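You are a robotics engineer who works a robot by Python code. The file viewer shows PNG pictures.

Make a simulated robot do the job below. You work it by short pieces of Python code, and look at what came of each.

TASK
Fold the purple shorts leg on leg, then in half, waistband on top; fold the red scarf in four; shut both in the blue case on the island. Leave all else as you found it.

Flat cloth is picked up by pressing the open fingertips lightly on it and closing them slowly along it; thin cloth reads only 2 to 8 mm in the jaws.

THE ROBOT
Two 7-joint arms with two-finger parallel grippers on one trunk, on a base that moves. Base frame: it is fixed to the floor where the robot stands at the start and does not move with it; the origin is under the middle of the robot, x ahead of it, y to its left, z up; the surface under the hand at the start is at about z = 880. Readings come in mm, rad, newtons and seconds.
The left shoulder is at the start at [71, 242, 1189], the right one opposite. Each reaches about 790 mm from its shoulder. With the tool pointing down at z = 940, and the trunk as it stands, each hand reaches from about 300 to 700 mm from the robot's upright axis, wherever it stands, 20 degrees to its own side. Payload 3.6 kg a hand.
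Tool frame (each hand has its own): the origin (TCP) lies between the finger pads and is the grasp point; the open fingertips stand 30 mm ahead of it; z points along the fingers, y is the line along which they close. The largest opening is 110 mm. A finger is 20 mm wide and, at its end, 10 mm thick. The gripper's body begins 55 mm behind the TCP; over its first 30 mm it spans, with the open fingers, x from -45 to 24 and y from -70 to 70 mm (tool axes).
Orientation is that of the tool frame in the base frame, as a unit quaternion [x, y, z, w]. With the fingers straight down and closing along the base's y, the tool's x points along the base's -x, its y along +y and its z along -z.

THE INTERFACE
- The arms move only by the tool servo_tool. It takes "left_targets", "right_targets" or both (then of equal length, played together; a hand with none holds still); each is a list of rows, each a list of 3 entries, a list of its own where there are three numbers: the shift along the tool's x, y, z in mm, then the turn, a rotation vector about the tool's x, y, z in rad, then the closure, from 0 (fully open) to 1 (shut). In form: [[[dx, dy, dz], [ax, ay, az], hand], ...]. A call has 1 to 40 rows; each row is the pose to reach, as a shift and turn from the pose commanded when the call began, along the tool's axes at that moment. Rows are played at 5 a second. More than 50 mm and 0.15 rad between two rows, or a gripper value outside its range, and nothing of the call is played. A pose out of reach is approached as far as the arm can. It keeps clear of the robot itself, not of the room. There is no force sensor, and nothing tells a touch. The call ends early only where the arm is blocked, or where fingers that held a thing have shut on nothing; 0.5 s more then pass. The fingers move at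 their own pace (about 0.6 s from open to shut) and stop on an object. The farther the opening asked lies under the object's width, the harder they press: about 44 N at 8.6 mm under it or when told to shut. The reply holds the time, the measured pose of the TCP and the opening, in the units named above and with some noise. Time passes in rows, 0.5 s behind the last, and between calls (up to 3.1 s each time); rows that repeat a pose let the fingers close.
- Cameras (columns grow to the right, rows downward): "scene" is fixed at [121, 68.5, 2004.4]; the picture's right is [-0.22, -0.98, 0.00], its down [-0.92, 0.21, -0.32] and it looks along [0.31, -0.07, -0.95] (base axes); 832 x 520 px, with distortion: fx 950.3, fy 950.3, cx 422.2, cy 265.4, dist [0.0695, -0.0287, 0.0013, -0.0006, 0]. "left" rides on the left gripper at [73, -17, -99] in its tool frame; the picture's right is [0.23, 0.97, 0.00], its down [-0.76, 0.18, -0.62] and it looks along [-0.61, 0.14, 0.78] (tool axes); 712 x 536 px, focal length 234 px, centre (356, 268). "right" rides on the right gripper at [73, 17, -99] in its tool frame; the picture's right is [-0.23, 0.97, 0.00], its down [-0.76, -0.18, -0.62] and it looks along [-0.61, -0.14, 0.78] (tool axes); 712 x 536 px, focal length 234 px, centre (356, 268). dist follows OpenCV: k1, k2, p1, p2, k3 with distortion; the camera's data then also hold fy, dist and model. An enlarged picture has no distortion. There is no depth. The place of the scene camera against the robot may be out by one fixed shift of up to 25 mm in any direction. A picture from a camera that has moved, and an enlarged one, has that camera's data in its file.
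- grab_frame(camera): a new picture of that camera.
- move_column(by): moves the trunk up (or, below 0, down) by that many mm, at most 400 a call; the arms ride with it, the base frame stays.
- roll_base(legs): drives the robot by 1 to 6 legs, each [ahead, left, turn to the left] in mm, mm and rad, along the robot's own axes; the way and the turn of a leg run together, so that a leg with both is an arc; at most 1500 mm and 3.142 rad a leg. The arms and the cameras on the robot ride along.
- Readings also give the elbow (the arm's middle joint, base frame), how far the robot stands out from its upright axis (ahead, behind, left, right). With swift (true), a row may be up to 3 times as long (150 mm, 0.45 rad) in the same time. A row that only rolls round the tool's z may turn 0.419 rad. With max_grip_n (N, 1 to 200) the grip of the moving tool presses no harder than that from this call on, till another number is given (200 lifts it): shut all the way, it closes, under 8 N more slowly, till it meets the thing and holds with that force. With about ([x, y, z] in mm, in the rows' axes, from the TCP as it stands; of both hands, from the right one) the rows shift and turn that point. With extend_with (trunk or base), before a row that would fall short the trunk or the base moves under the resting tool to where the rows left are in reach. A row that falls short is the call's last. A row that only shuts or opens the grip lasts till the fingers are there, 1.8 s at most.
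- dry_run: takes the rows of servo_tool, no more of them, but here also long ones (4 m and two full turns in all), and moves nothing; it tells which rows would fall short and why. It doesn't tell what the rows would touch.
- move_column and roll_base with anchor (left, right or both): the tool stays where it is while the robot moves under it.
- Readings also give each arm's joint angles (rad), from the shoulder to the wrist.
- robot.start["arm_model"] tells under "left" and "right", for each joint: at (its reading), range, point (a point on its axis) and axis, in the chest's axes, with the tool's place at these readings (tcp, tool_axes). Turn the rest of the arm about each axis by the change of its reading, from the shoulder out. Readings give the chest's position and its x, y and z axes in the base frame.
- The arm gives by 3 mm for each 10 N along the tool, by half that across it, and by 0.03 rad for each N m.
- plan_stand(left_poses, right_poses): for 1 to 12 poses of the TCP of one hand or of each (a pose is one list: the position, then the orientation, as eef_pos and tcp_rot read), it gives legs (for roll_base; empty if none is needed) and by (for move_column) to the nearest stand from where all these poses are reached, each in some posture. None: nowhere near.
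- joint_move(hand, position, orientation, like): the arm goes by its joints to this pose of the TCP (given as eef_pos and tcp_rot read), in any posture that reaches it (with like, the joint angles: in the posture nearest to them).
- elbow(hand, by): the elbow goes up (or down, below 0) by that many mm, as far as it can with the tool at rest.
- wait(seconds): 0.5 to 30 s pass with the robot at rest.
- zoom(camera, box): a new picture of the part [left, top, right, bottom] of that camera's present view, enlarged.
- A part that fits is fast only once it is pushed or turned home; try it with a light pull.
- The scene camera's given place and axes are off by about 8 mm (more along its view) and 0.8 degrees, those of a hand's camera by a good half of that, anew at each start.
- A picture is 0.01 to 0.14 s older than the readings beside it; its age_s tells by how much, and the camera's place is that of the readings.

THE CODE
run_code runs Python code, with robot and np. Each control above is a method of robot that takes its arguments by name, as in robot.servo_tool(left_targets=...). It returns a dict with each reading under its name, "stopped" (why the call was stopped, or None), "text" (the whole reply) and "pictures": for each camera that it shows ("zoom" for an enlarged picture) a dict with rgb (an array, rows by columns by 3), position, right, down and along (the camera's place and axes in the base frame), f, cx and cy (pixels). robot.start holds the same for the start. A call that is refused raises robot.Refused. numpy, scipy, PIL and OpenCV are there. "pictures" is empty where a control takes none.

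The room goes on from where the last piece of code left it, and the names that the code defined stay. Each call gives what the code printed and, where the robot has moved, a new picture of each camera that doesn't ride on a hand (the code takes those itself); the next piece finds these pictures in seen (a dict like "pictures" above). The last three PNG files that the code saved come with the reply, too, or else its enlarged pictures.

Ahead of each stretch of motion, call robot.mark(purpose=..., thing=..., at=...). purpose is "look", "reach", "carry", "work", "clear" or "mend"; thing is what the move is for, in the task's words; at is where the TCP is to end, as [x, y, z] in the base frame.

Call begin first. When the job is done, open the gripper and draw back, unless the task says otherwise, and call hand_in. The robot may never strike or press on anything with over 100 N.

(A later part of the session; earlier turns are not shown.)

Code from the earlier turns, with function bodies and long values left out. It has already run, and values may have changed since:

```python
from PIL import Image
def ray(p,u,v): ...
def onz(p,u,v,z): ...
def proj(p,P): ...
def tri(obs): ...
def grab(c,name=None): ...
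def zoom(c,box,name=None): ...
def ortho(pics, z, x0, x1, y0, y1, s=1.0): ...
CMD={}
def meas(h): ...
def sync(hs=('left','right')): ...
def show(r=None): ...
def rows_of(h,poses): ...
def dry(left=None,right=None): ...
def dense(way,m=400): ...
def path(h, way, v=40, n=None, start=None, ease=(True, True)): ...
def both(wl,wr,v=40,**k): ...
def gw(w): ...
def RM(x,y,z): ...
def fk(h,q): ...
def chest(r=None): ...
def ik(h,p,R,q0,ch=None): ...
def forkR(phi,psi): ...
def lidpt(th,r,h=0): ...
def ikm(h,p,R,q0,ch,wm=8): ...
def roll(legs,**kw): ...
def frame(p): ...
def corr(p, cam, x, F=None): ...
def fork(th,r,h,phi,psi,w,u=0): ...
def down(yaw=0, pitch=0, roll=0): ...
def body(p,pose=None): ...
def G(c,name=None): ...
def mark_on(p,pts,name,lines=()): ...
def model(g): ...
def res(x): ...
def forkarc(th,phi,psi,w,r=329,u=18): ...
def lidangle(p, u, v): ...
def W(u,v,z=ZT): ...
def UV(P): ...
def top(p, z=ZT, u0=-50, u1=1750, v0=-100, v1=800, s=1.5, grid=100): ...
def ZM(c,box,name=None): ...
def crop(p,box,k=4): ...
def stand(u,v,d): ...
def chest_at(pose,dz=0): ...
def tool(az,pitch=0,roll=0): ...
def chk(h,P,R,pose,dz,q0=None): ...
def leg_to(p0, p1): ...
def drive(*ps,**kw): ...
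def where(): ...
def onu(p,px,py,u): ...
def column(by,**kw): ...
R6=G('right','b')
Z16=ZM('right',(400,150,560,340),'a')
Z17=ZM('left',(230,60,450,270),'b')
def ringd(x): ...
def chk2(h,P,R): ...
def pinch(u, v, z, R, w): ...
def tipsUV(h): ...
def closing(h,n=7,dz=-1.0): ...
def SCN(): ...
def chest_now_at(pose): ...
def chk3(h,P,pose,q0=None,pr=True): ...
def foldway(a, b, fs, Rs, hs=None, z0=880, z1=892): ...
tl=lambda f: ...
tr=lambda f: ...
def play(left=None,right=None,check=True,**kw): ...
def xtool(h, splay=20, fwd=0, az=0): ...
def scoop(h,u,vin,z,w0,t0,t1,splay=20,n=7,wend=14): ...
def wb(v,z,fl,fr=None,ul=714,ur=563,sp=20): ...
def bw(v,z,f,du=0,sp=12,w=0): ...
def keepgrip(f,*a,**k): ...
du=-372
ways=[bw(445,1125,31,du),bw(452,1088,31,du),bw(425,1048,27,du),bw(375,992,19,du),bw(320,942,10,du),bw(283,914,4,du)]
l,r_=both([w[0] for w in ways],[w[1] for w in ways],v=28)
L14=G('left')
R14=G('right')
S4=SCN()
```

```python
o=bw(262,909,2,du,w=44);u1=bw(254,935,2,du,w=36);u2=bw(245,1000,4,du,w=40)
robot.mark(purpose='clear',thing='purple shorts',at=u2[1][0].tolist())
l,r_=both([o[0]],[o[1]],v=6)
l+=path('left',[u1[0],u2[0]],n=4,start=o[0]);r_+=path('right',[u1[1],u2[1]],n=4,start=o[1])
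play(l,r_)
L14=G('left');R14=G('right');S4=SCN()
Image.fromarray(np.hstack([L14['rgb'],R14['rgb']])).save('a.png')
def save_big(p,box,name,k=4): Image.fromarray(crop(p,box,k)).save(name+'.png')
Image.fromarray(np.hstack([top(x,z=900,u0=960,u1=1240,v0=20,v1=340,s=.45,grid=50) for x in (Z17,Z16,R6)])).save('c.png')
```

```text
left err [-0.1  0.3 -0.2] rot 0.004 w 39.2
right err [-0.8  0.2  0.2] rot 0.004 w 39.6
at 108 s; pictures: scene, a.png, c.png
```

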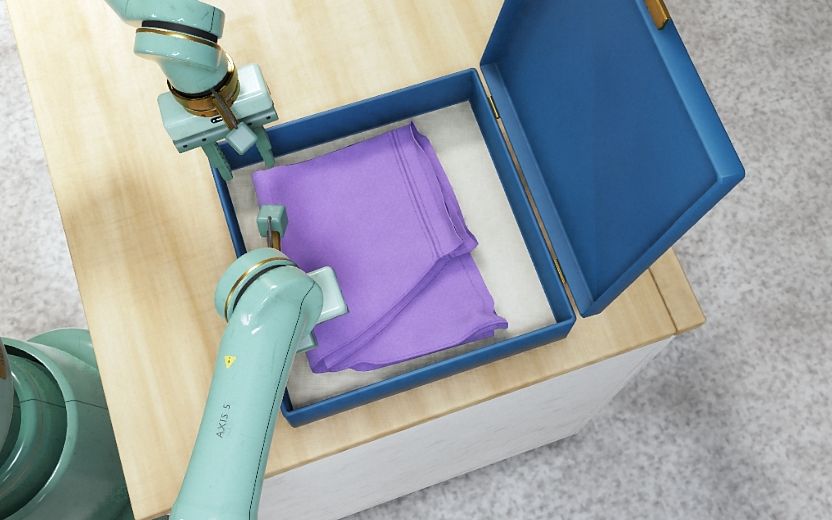

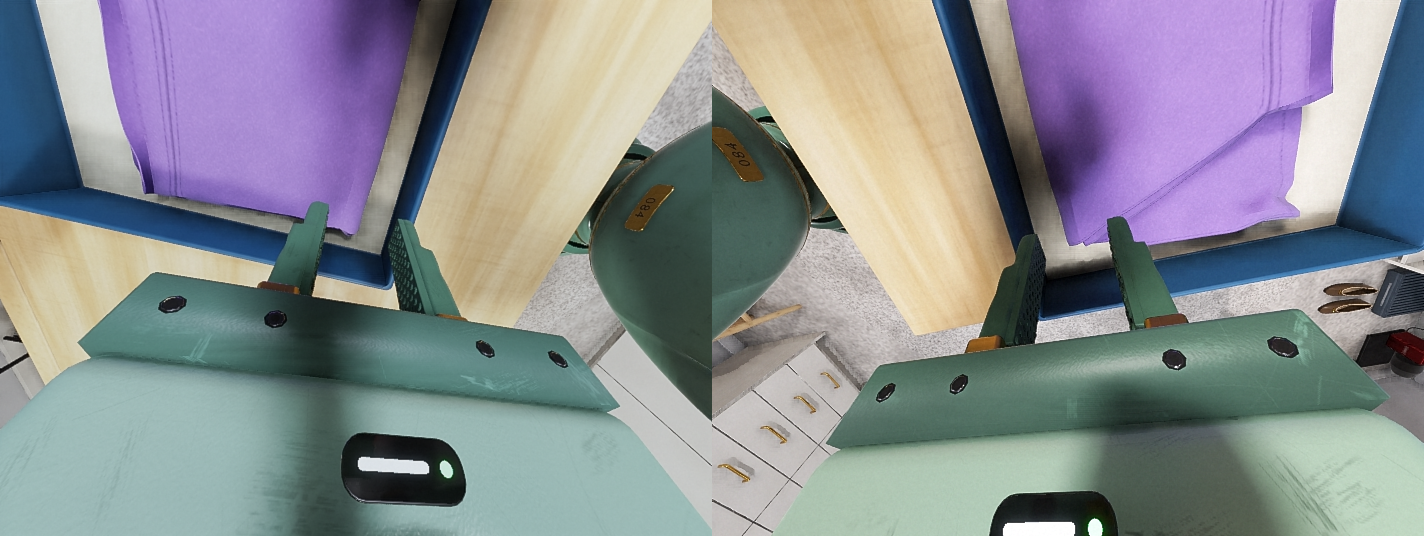

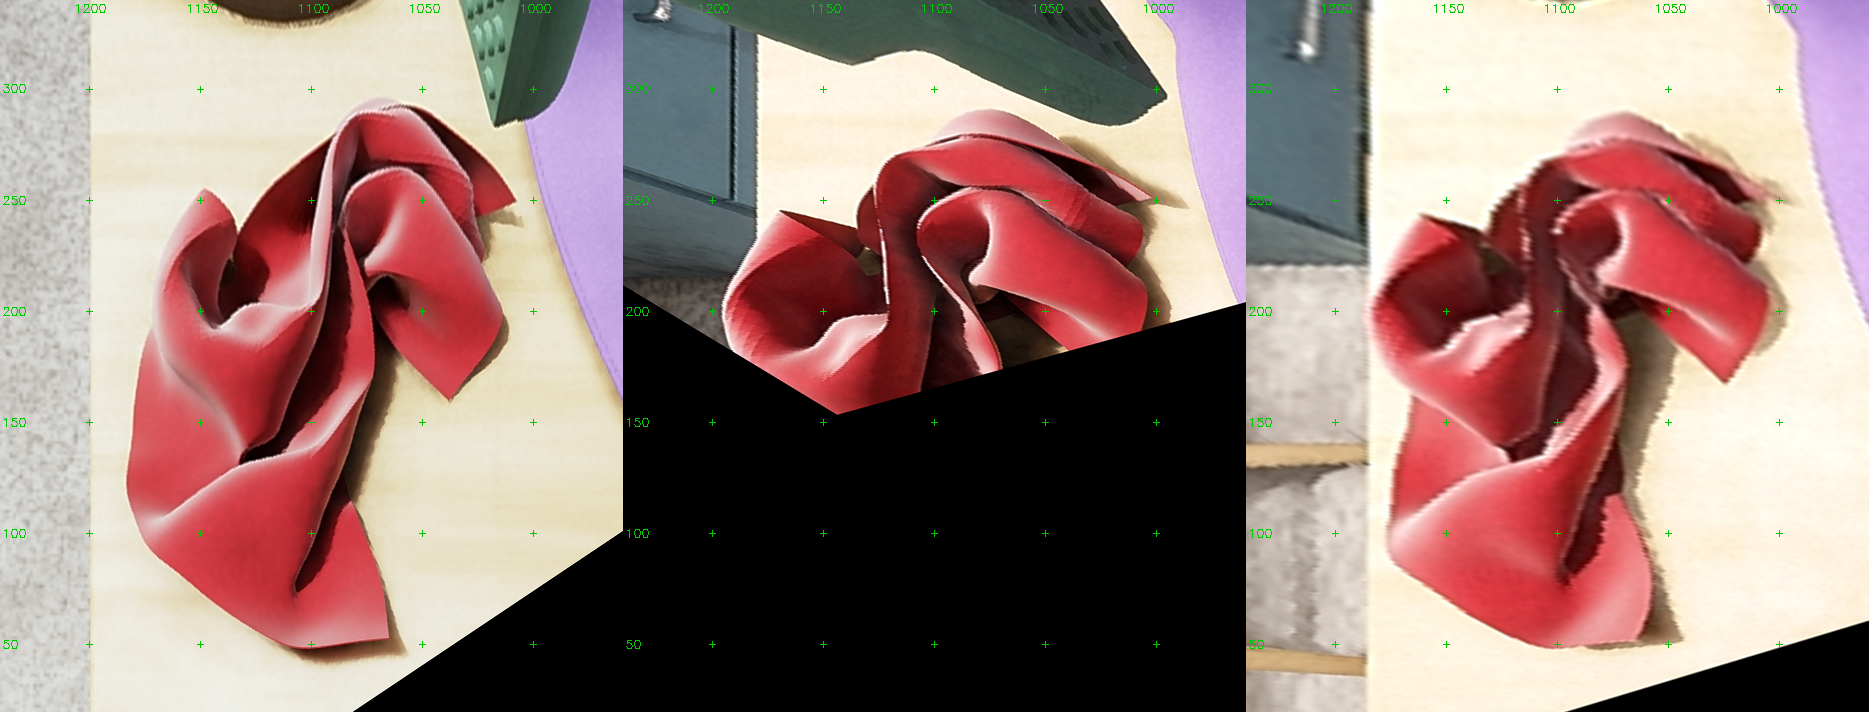

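```python
tl_=pinch(345,140,1075,xtool('left',14,4),46);tr_=pinch(150,150,1075,xtool('right',14,4),46)
robot.mark(purpose='reach',thing='red scarf',at=W(900,150,1105).tolist())
l,r_=both([tl_],[tr_],v=40);play(l,r_)
drive(stand(1005,-305,0));print(tipsUV('left'),tipsUV('right'))
L15=G('left');R15=G('right')
Image.fromarray(np.hstack([L15['rgb'],R15['rgb']])).save('a.png')
Image.fromarray(np.hstack([top(x,z=895,u0=940,u1=1240,v0=-10,v1=340,s=.45,grid=50) for x in (L15,R15)])).save('c.png')
```

```text
left err [-0.4  0.  -0.5] rot 0.003 w 45.1
right err [-0.9  1.  -0.3] rot 0.004 w 46.6
stopped: None | t 114.0 | base [1211.0, 779.6, -1.449] | chest [1218.3, 699.7, 1111.1] [0.1186, -0.9673, -0.2241] [-224.0, 539.0]
  left [1333.5, 365.7, 1105.4] [-0.057, 0.99, -0.043, -0.12] w 45.1 elbow [1637.9, 467.0, 1192.0] q [2.077, 0.576, -1.276, 1.965, -1.869, 1.988, -0.754]
  right [1144.0, 332.5, 1106.1] [0.99, 0.067, 0.121, 0.027] w 46.6 elbow [823.9, 408.0, 1226.9] q [2.288, 0.726, -1.541, 1.974, -1.653, 1.808, -0.853]
stand u,v,d [1007.6 -302.8] -0.6
[array([1076.4,  103.4, 1072.6]), array([1076. ,  148.4, 1075.8])] [array([ 880.8,  157.1, 1076.5]), array([ 881. ,  110.6, 1073.3])]
at 114 s; pictures: scene, a.png, c.png
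```

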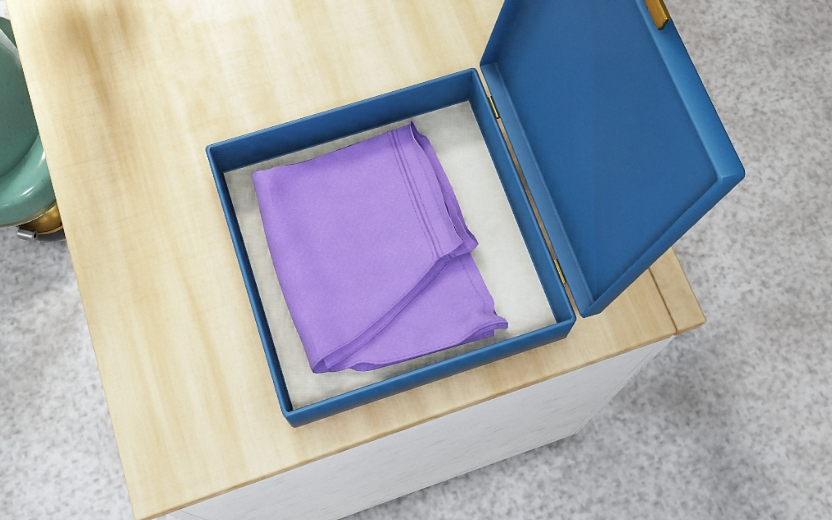

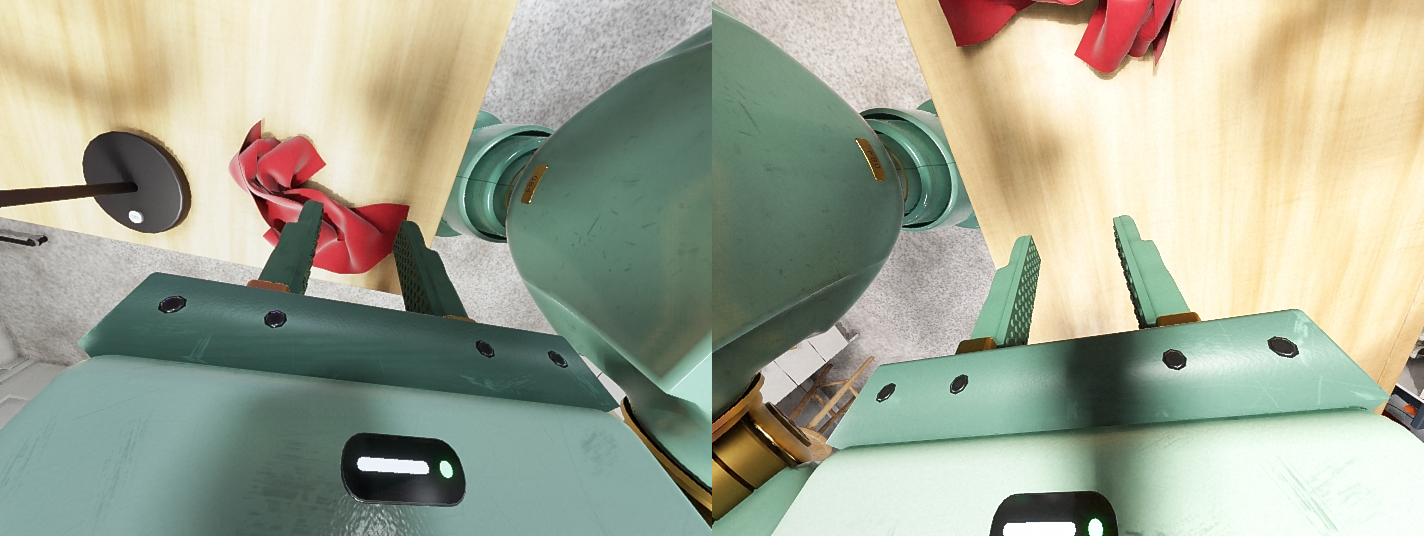

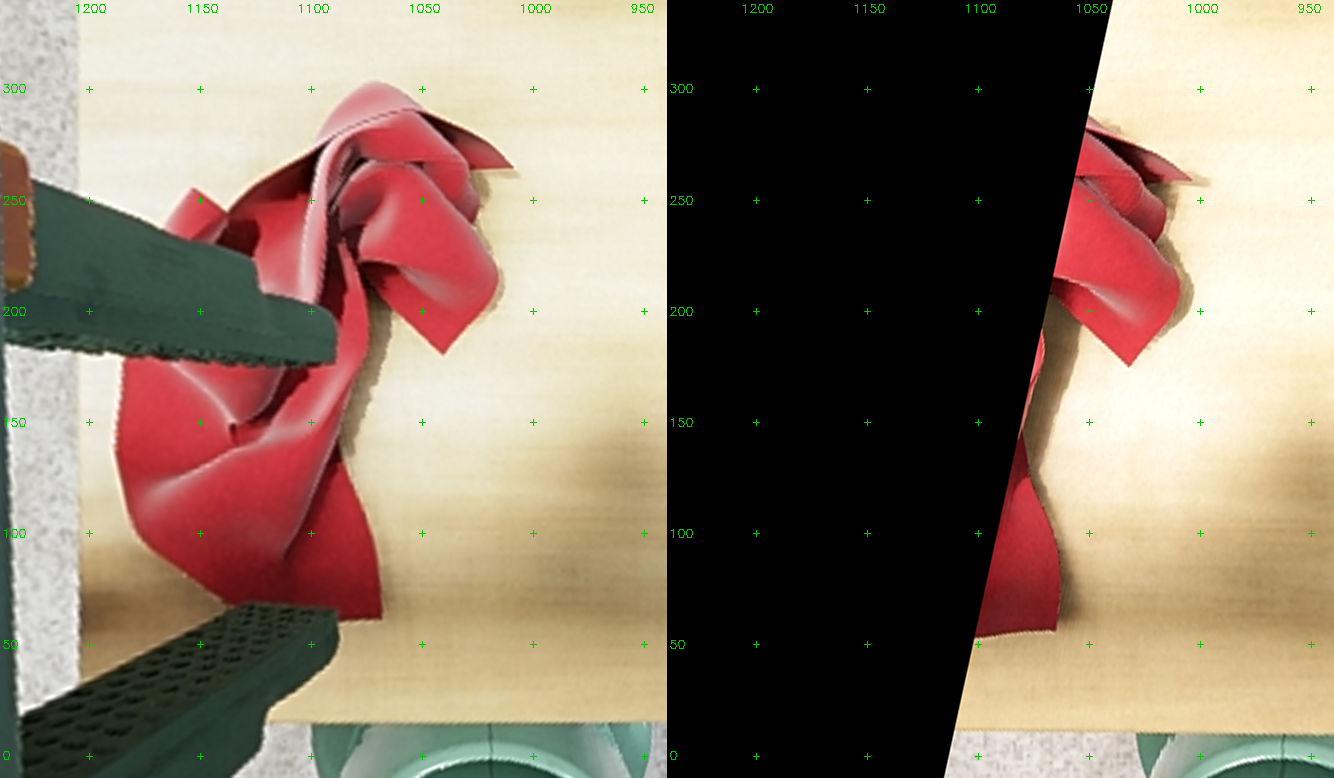

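```python
Z18=ZM('left',(220,100,440,290),'a');Z19=ZM('right',(215,0,485,110),'b')
print('B',UV(tri([(L15,326,165),(R15,363,55)])[0]),tri([(L15,326,165),(R15,363,55)])[1]);print('A',UV(tri([(L15,409,206),(R15,245,46)])[0]));print('C',UV(tri([(L15,263,120),(R15,442,71)])[0]))
for z in (880,890,900): print(z,'L',UV(onz(L15,326,165,z)),UV(onz(L15,409,206,z)),'R',UV(onz(R15,363,55,z)),UV(onz(R15,245,46,z)))
```

```text
B [1042.7  182.4  859.5] [2.4, 2.4]
A [1069.9   56.7  883.6]
C [1006.4  271.3  863.9]
880 L [1042.3  182.1  880. ] [1070.5   58.5  880. ] R [1036.1  177.8  880. ] [1071.3   53.   880. ]
890 L [1042.   180.7  890. ] [1069.4   60.8  890. ] R [1033.   176.8  890. ] [1067.2   55.7  890. ]
900 L [1041.7  179.4  900. ] [1068.3   63.1  900. ] R [1029.9  175.7  900. ] [1063.    58.4  900. ]
at 114 s; pictures: a.png, b.png
```

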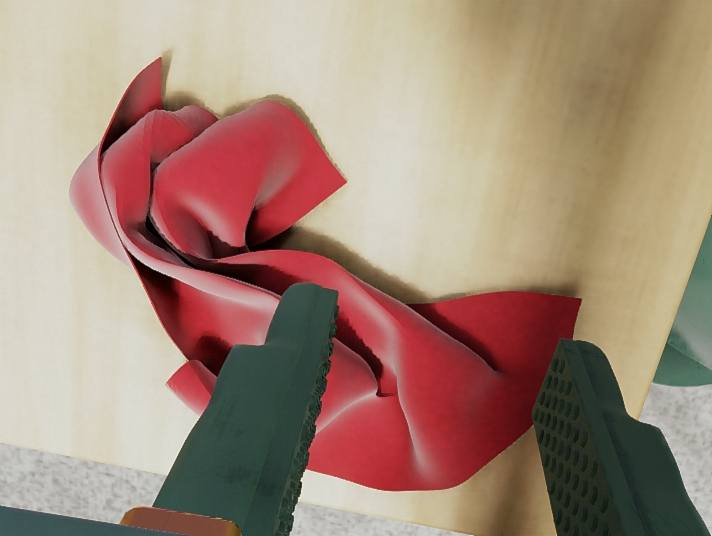

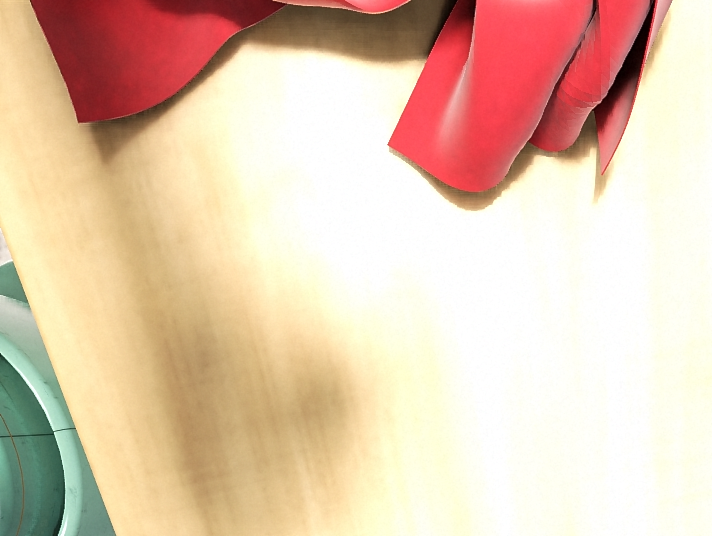

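```python
RB=xtool('right',0,3,az=3);RA=xtool('left',0,3,az=48)
pr=pinch(1037,191,915,RB,42);pl=pinch(1170,35,1000,xtool('left',6,0,az=45),42)
robot.mark(purpose='reach',thing='red scarf',at=pr[0].tolist())
l,r_=both([pl],[pinch(1000,180,990,xtool('right',5,3,az=2),44),pr],v=36);play(l,r_);print(tipsUV('left'),tipsUV('right'))
L15=G('left');R15=G('right')
Image.fromarray(np.hstack([L15['rgb'],R15['rgb']])).save('a.png')
Image.fromarray(top(R15,z=881,u0=970,u1=1130,v0=120,v1=280,s=.25,grid=20)).save('c.png')
```

```text
left err [ 0.4  0.6 -0.2] rot 0.008 w 42.2
right err [-0.2  0.5  0.1] rot 0.001 w 43.7
[array([1155.6,   19.2,  999.8]), array([1185.4,   49.1,  999.6])] [array([1038. ,  212.3,  916.3]), array([1035.7,  168.7,  914. ])]
at 116 s; pictures: scene, a.png, c.png
```

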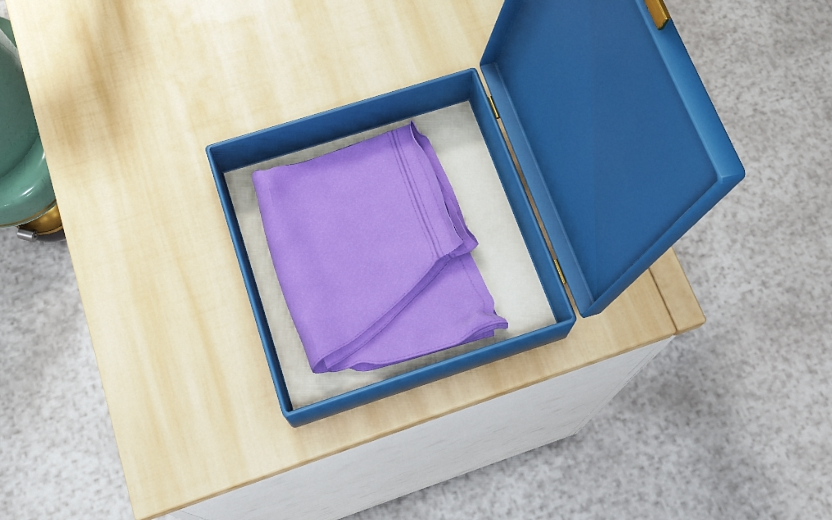

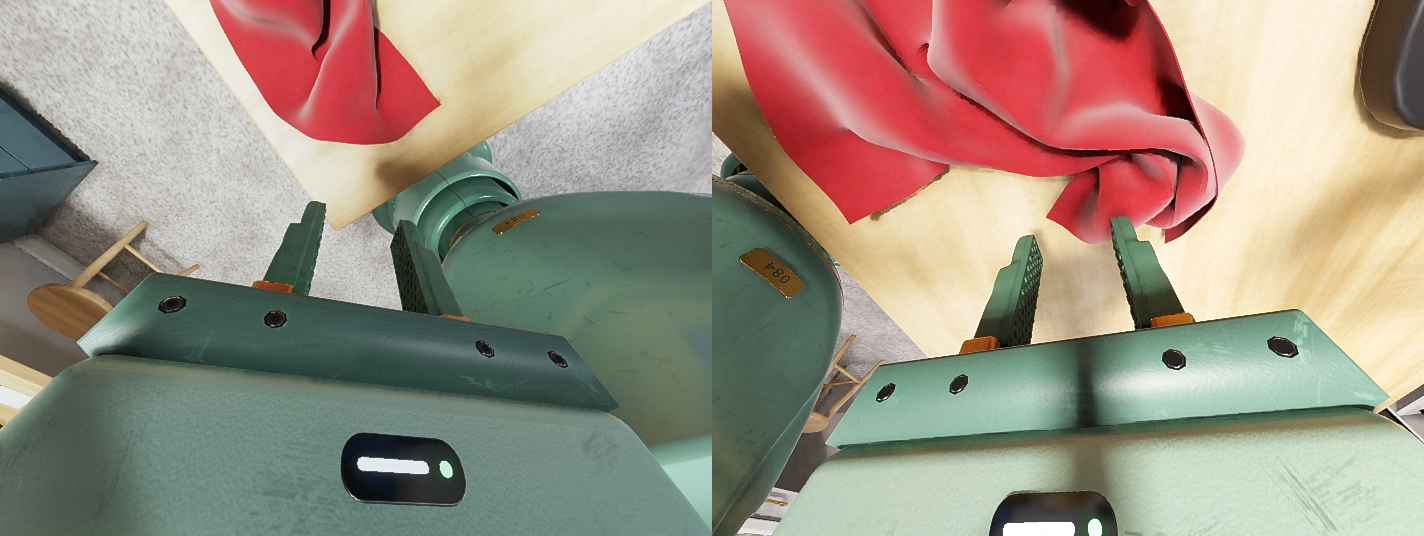

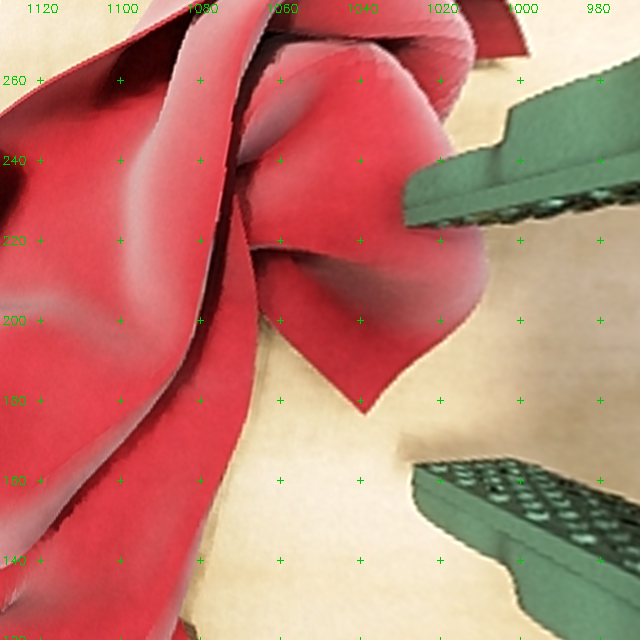

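```python
RB=xtool('right',0,2,az=1)
pr=pinch(1039,190,876.5,RB,38)
robot.mark(purpose='reach',thing='red scarf',at=pr[0].tolist())
play(right=path('right',[pr],v=15));print(tipsUV('right'))
a=ZM('right',(230,130,500,330))
play(right=closing('right',5,-0.5));print(tipsUV('right'))
b=ZM('right',(230,130,500,330))
Image.fromarray(np.hstack([a['rgb'],b['rgb']])).save('a.png')
```

```text
right err [0.7 0.2 1.7] rot 0.002 w 37.7
[array([1040.1,  208.7,  878.9]), array([1039.4,  171. ,  877.6])]
right err [0.7 0.  2.7] rot 0.004 w 1.9
[array([1039.8,  191.1,  878.8]), array([1039.7,  189.2,  878.7])]
at 120 s; pictures: scene, a.png
```

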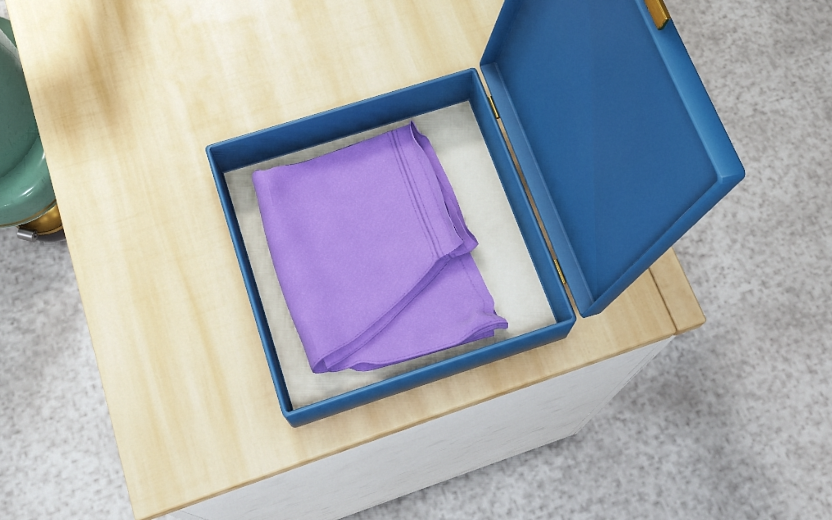

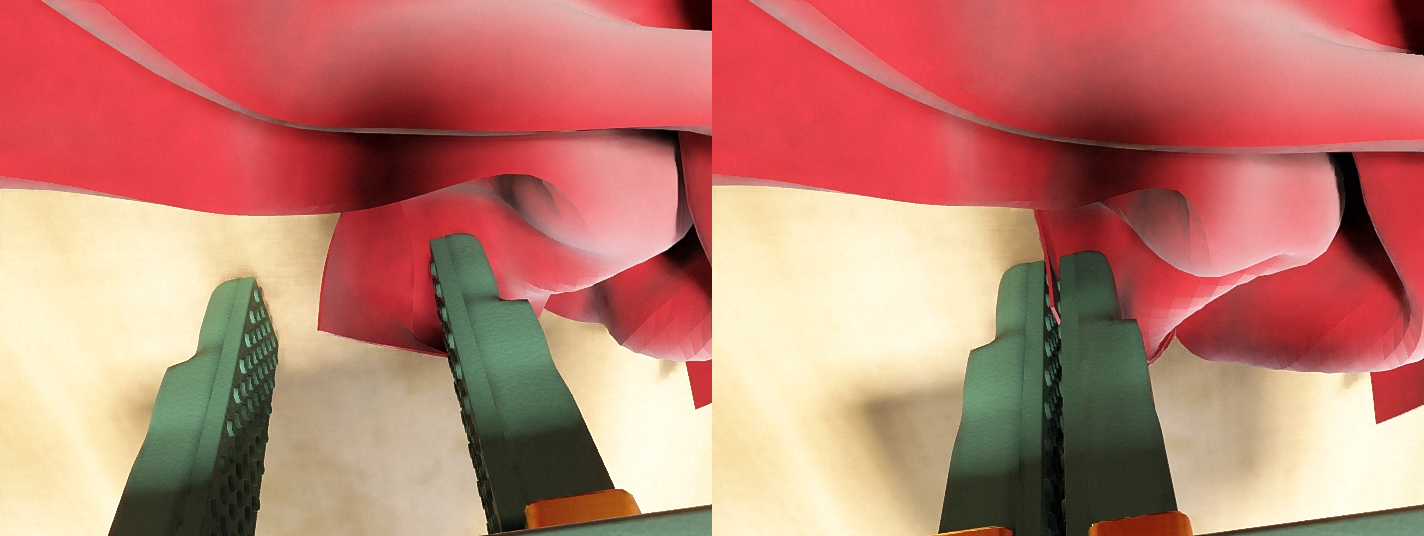

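```python
pr=pinch(895,170,960,xtool('right',14,2),0);pl=pinch(1080,66,925,RA,42)
robot.mark(purpose='work',thing='red scarf',at=pr[0].tolist())
l,r_=both([pinch(1140,45,985,xtool('left',4,1,az=46),42),pl],[pinch(1015,186,915,xtool('right',3,2),0),pr],v=26);play(l,r_);print(tipsUV('left'),tipsUV('right'))
L15=G('left');R15=G('right')
Image.fromarray(np.hstack([L15['rgb'],R15['rgb']])).save('a.png')
Image.fromarray(top(L15,z=886,u0=980,u1=1180,v0=-10,v1=190,s=.3,grid=20)).save('c.png')
```

```text
left err [ 0.1 -0.   0. ] rot 0.008 w 42.2
right err [0.7 0.7 0.3] rot 0.005 w 1.9
[array([1064.2,   51.9,  924.1]), array([1095.6,   80. ,  926. ])] [array([895.8, 170.2, 960.4]), array([895.8, 168.3, 960.3])]
at 122 s; pictures: scene, a.png, c.png
```

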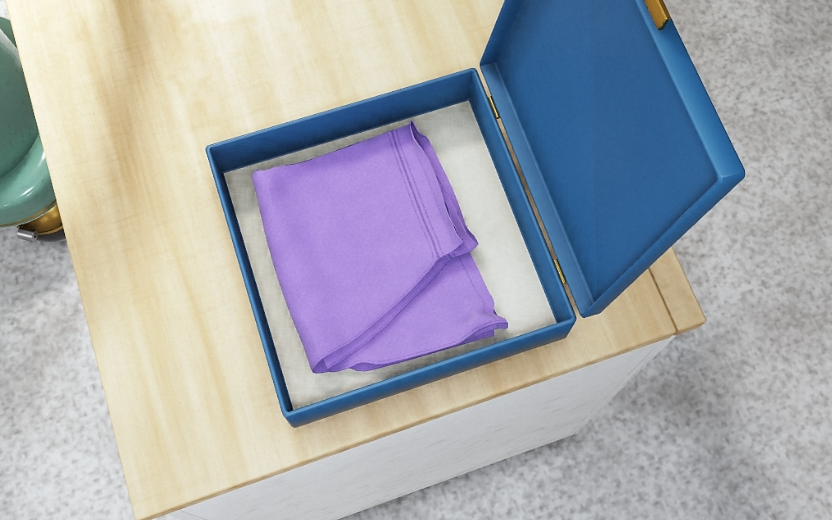

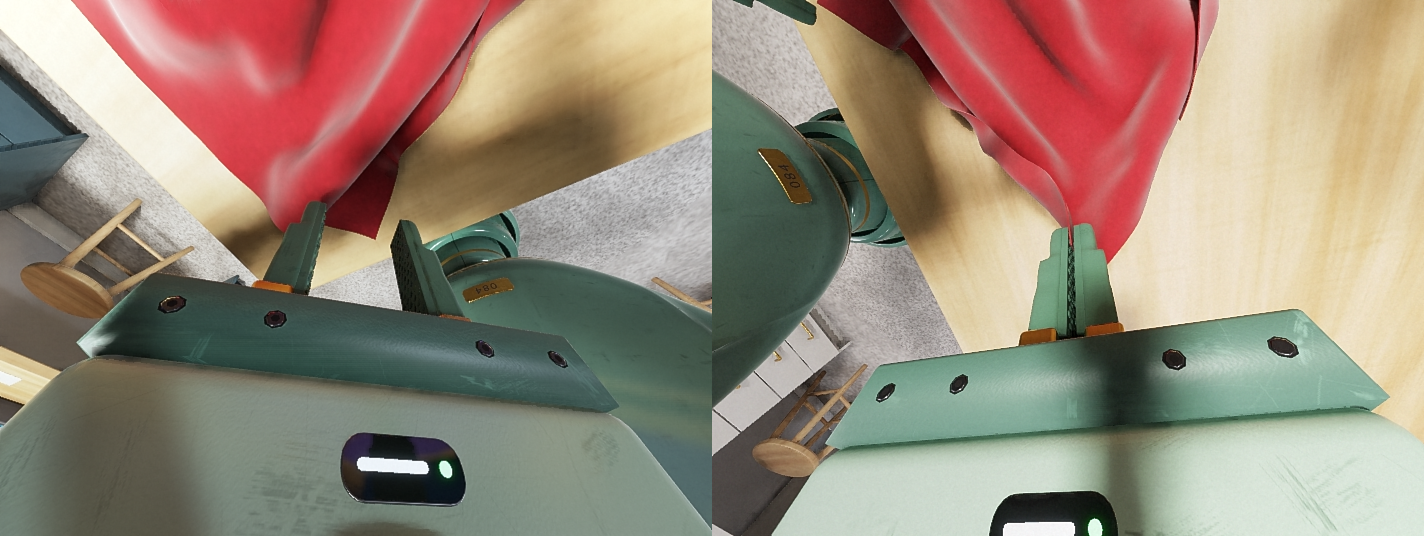

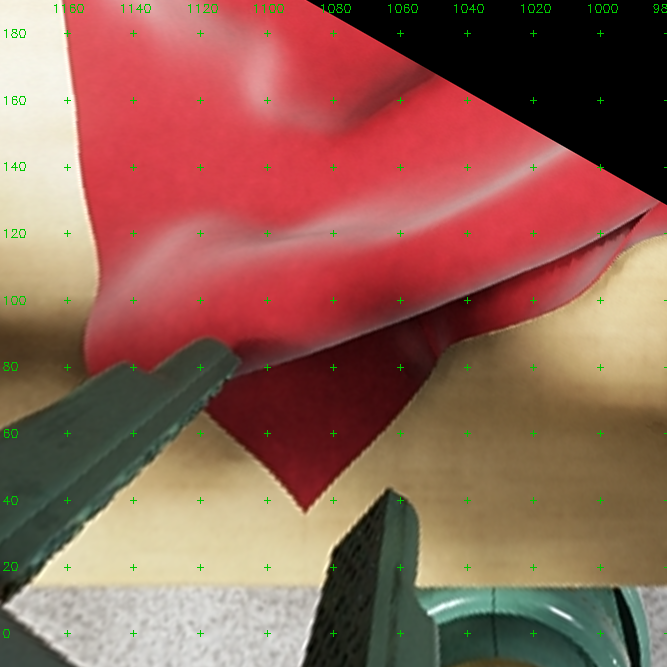

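```python
RA=xtool('left',0,2,az=3)
pl=pinch(1087,49,876.5,RA,36)
robot.mark(purpose='reach',thing='red scarf',at=pl[0].tolist())
play(left=path('left',[pinch(1086,47,912,xtool('left',0,2,az=8),36)],v=44));L15=G('left')
Image.fromarray(top(L15,z=884,u0=980,u1=1180,v0=-10,v1=190,s=.3,grid=20)).save('c.png');Image.fromarray(L15['rgb']).save('a.png')
```

```text
left err [-0.3  0.4  0.4] rot 0.004 w 36.3
at 125 s; pictures: scene, c.png, a.png
```

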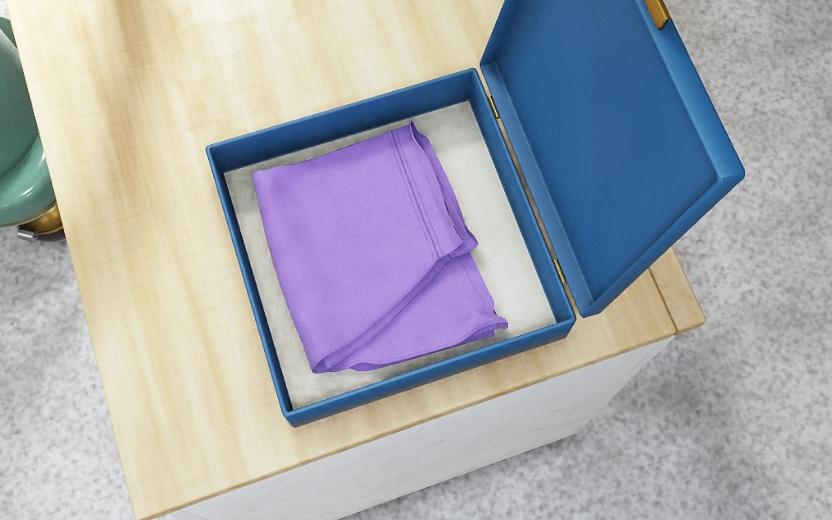

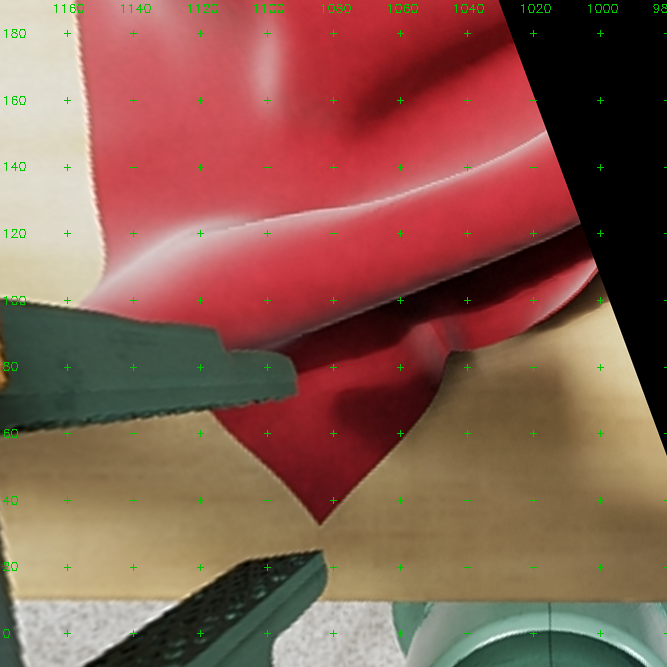

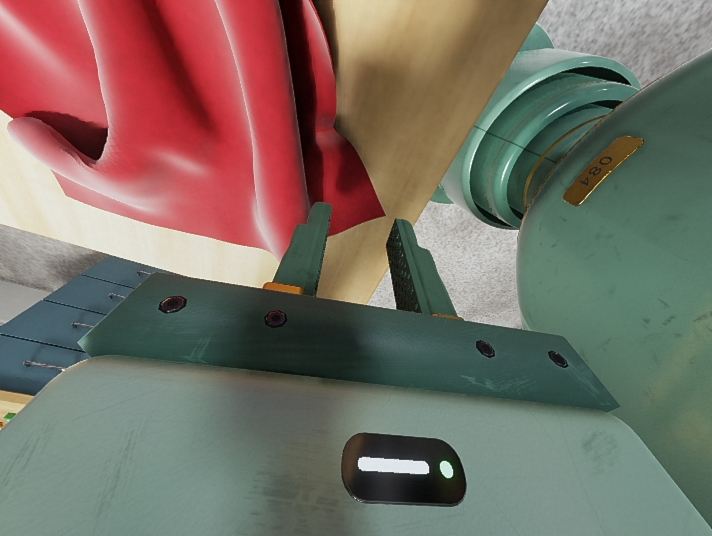

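```python
pl=pinch(1083,46,876.5,xtool('left',0,2,az=4),36)
play(left=path('left',[pl],v=15));print(tipsUV('left'))
a=ZM('left',(230,130,500,330))
play(left=closing('left',5,-0.5));print(tipsUV('left'))
b=ZM('left',(230,130,500,330))
Image.fromarray(np.hstack([a['rgb'],b['rgb']])).save('a.png')
```

```text
left err [0.3 1.  2.1] rot 0.004 w 36.3
[array([1082.1,   26.9,  878. ]), array([1084.8,   63. ,  879.2])]
left err [-0.7  0.7  2.1] rot 0.002 w 0.0
[array([1082.4,   45.2,  878.1]), array([1082.4,   45.2,  878.1])]
at 133 s; pictures: scene, a.png
```

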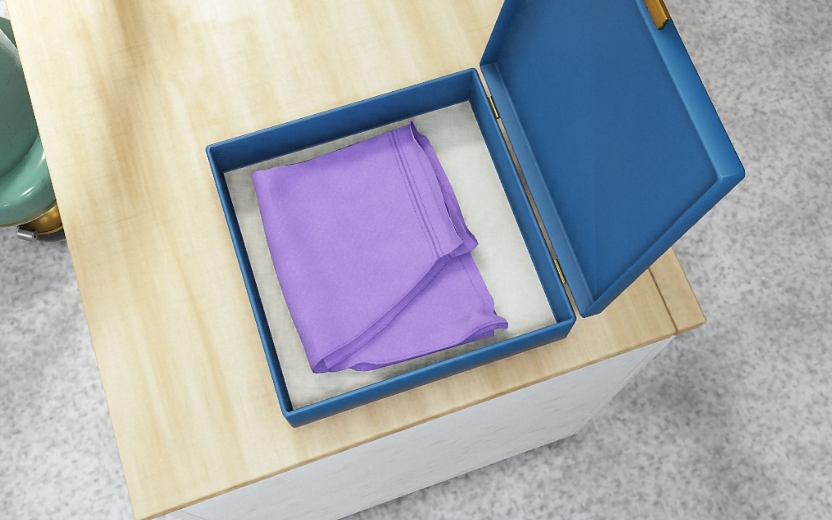

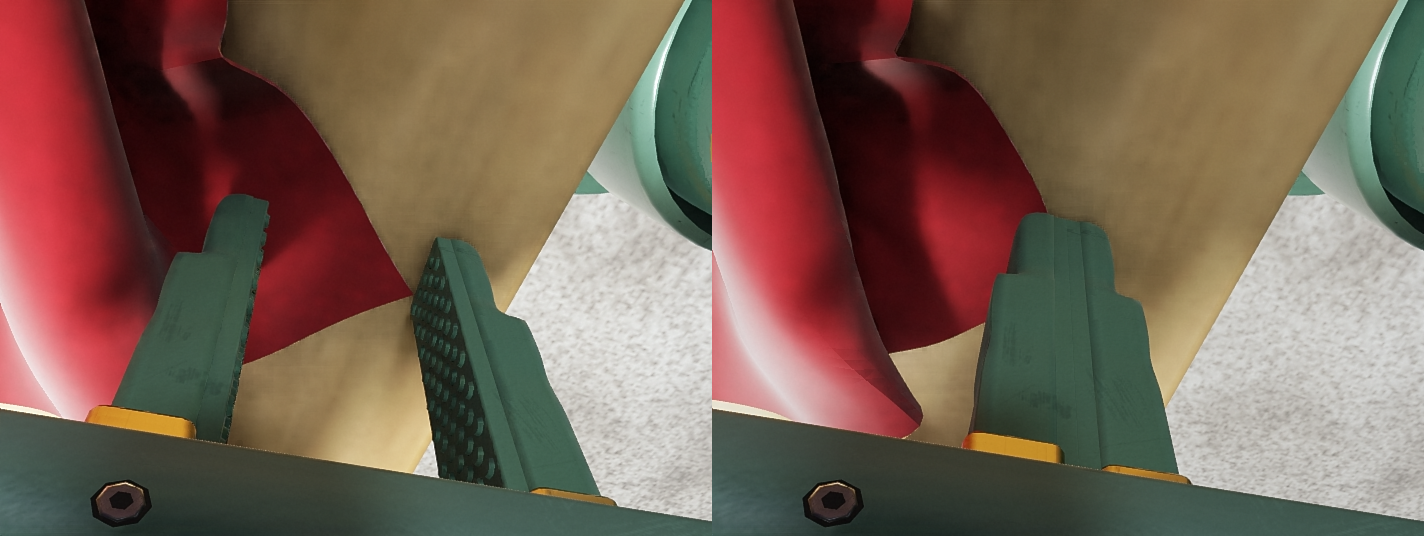

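```python
robot.mark(purpose='mend',thing='red scarf',at=W(1083,50,925).tolist())
p1=pinch(1083,46,890,xtool('left',0,0,az=4),0);p2=pinch(1083,48,897,xtool('left',0,0,az=4),44)
play(left=[p1,(p2[0],p2[1],gw(22)),p2]);L15=G('left')
Image.fromarray(top(L15,z=881,u0=980,u1=1180,v0=-10,v1=190,s=.3,grid=20)).save('c.png');ZM('left',(230,130,500,330),'a');
```

```text
left err [0.1 0.8 0.5] rot 0.003 w 43.7
at 134 s; pictures: scene, c.png, a.png
```

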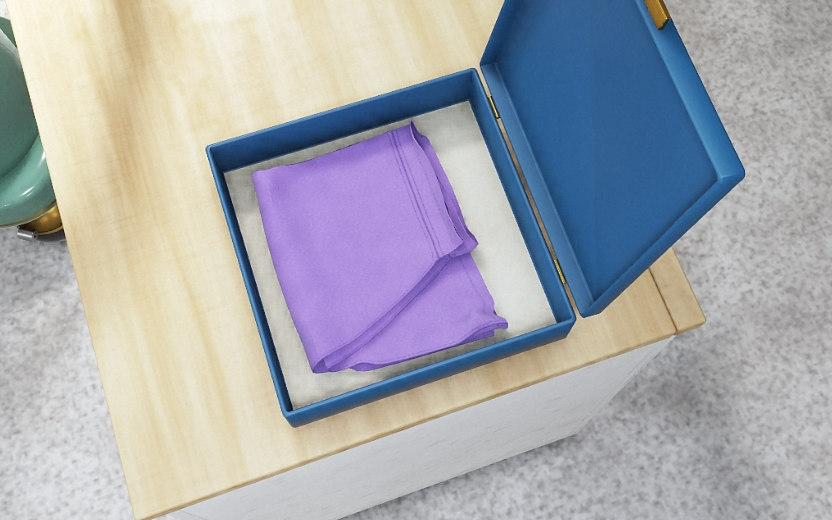

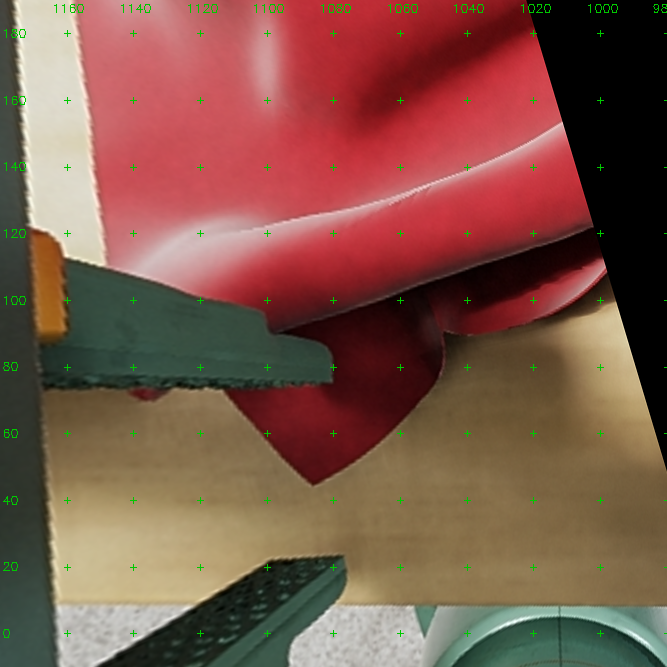

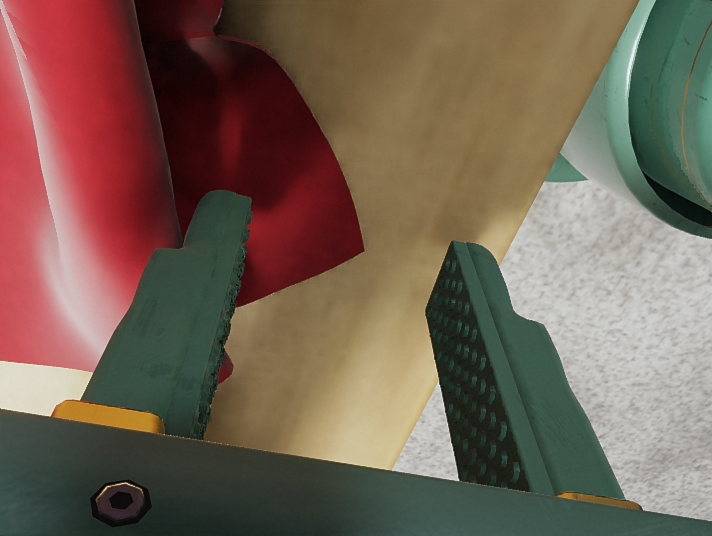

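```python
RA=xtool('left',0,-0.8,az=-3)
robot.mark(purpose='mend',thing='red scarf',at=W(1085,62,906).tolist())
play(left=[pinch(1085,52,888,RA,44),pinch(1085,61,884,RA,44),pinch(1085,62,875,RA,44)]);print(tipsUV('left'))
a=ZM('left',(230,130,500,330))
play(left=closing('left',6,0));print(tipsUV('left'))
b=ZM('left',(230,130,500,330))
Image.fromarray(np.hstack([a['rgb'],b['rgb']])).save('a.png')
```

```text
left err [-0.3  0.6  3. ] rot 0.003 w 43.7
[array([1085.9,   39.6,  878.3]), array([1083.5,   83.3,  877.7])]
left err [-0.2 -0.4  2.9] rot 0.005 w 1.9
[array([1084.8,   61.6,  877.9]), array([1084.7,   63.5,  877.9])]
at 137 s; pictures: scene, a.png
```

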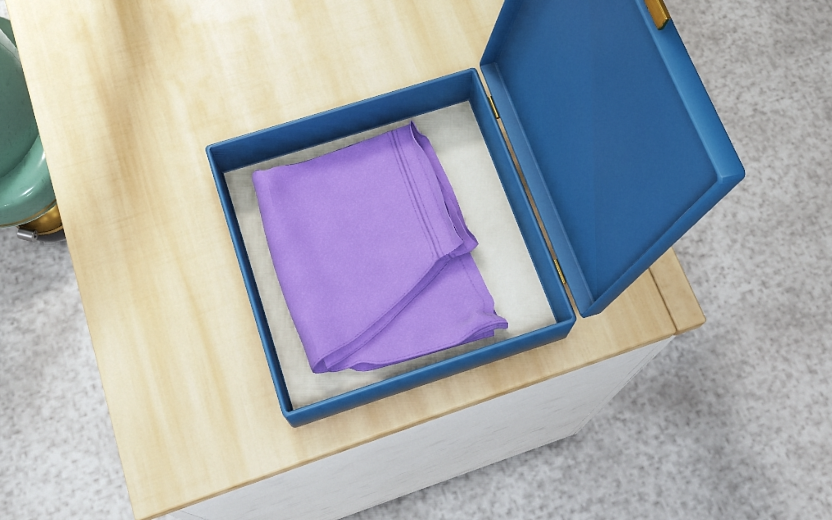

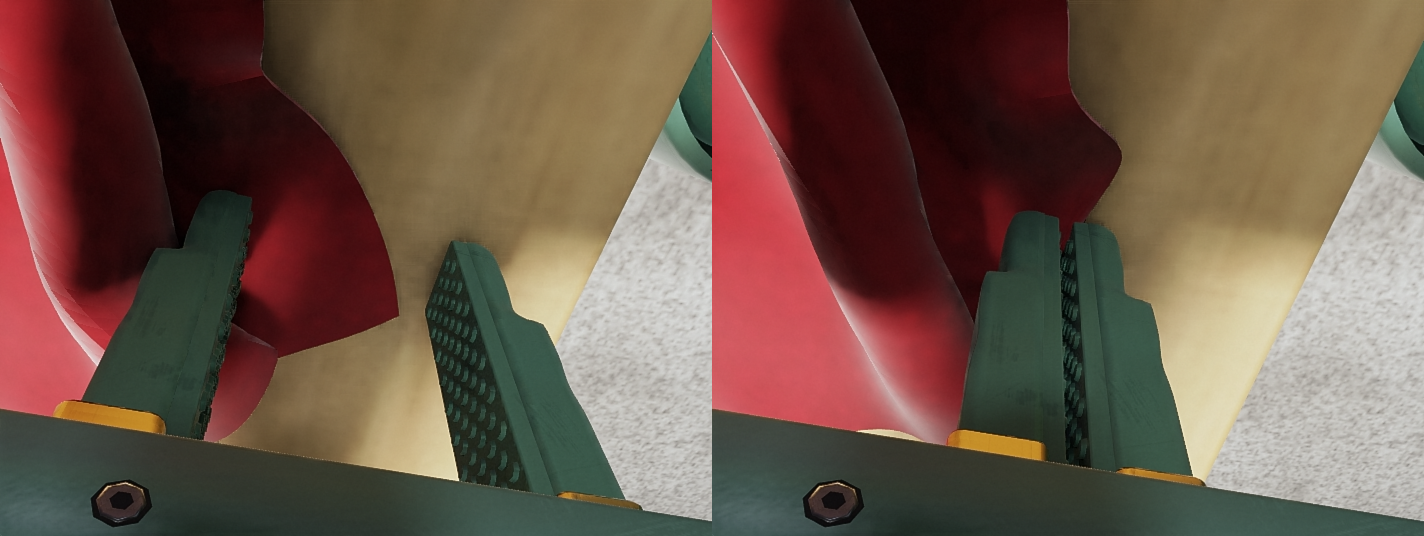

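```python
def sw(uc,sep,v,z,f=0,sp=25,w=0,dv=0): return pinch(uc+sep/2,v+dv,z,xtool('left',sp,f),w),pinch(uc-sep/2,v-dv,z,xtool('right',sp,f),w)
e=sw(945,250,150,1150,0)
l,r_=both([pinch(1082,85,950,xtool('left',10,0),0),e[0]],[pinch(865,165,1010,xtool('right',18,0),0),e[1]],v=34)
robot.mark(purpose='work',thing='red scarf',at=e[1][0].tolist())
play(l,r_);show()
L15=G('left');R15=G('right')
Image.fromarray(np.hstack([L15['rgb'],R15['rgb']])).save('a.png')
```

```text
left err [0.2 0.7 0.5] rot 0.003 w 1.9
right err [ 0.7  0.1 -0.1] rot 0.005 w 1.9
stopped: None | t 139.5 | base [1210.7, 779.6, -1.449] | chest [1218.6, 699.6, 1110.9] [0.1186, -0.9672, -0.2245] [-224.0, 539.0]
  left [1336.9, 340.2, 1181.5] [-0.063, 0.974, -0.014, -0.217] w 1.9 elbow [1638.0, 475.1, 1213.0] q [2.157, 0.576, -1.225, 1.71, -1.686, 1.976, -0.894]
  right [1080.6, 305.6, 1180.9] [0.974, 0.063, 0.215, -0.016] w 1.9 elbow [785.2, 438.0, 1225.1] q [2.347, 0.874, -1.496, 1.73, -1.522, 1.99, -1.206]
at 141 s; pictures: scene, a.png
```

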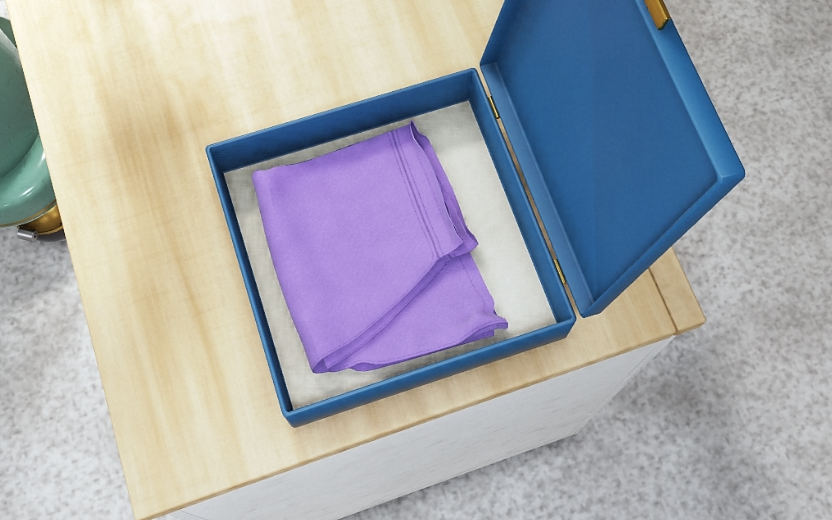

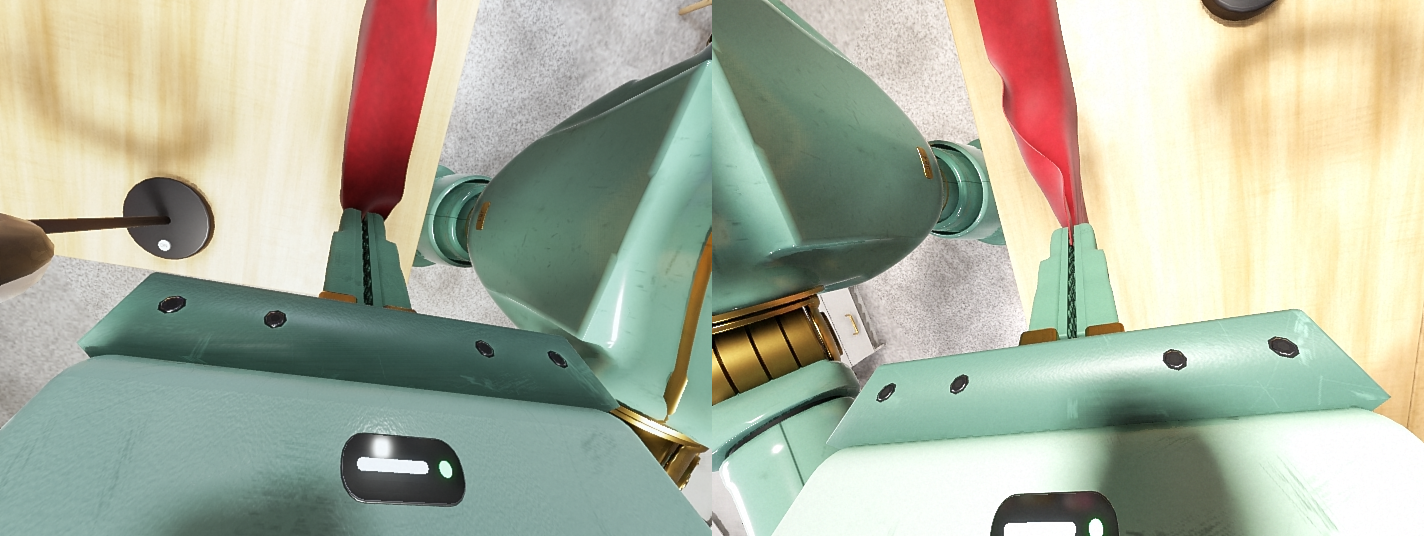

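```python
e=sw(985,250,170,1235,4)
robot.mark(purpose='carry',thing='red scarf',at=W(480,180,1265).tolist())
l,r_=both([e[0]],[e[1]],v=34);play(l,r_)
drive(stand(625,-295,0));print(tipsUV('left'),tipsUV('right'))
L15=G('left');R15=G('right');S5=SCN()
Image.fromarray(np.hstack([L15['rgb'],R15['rgb']])).save('a.png')
```

```text
left err [1.2 0.2 0.2] rot 0.003 w 1.9
right err [ 0.  -0.2  0.2] rot 0.004 w 1.9
stopped: None | t 145.6 | base [836.5, 723.0, -1.437] | chest [850.7, 642.9, 1111.7] [0.1316, -0.9658, -0.2235] [-225.0, 538.0]
  left [1016.5, 272.4, 1266.2] [-0.063, 0.973, -0.05, -0.215] w 1.9 elbow [1267.9, 449.9, 1264.0] q [2.368, 0.574, -1.295, 1.445, -1.705, 2.171, -1.189]
  right [759.5, 234.5, 1265.9] [0.972, 0.079, 0.22, 0.016] w 1.9 elbow [474.9, 369.1, 1280.0] q [2.498, 0.654, -1.511, 1.438, -1.534, 2.096, -1.293]
stand u,v,d [ 629.  -295.8] 0.1
[array([ 743.7,  175.8, 1235.2]), array([ 743.7,  177.7, 1235.4])] [array([ 493.2,  181.3, 1235.1]), array([ 493.2,  179.4, 1234.9])]
at 146 s; pictures: scene, a.png
```

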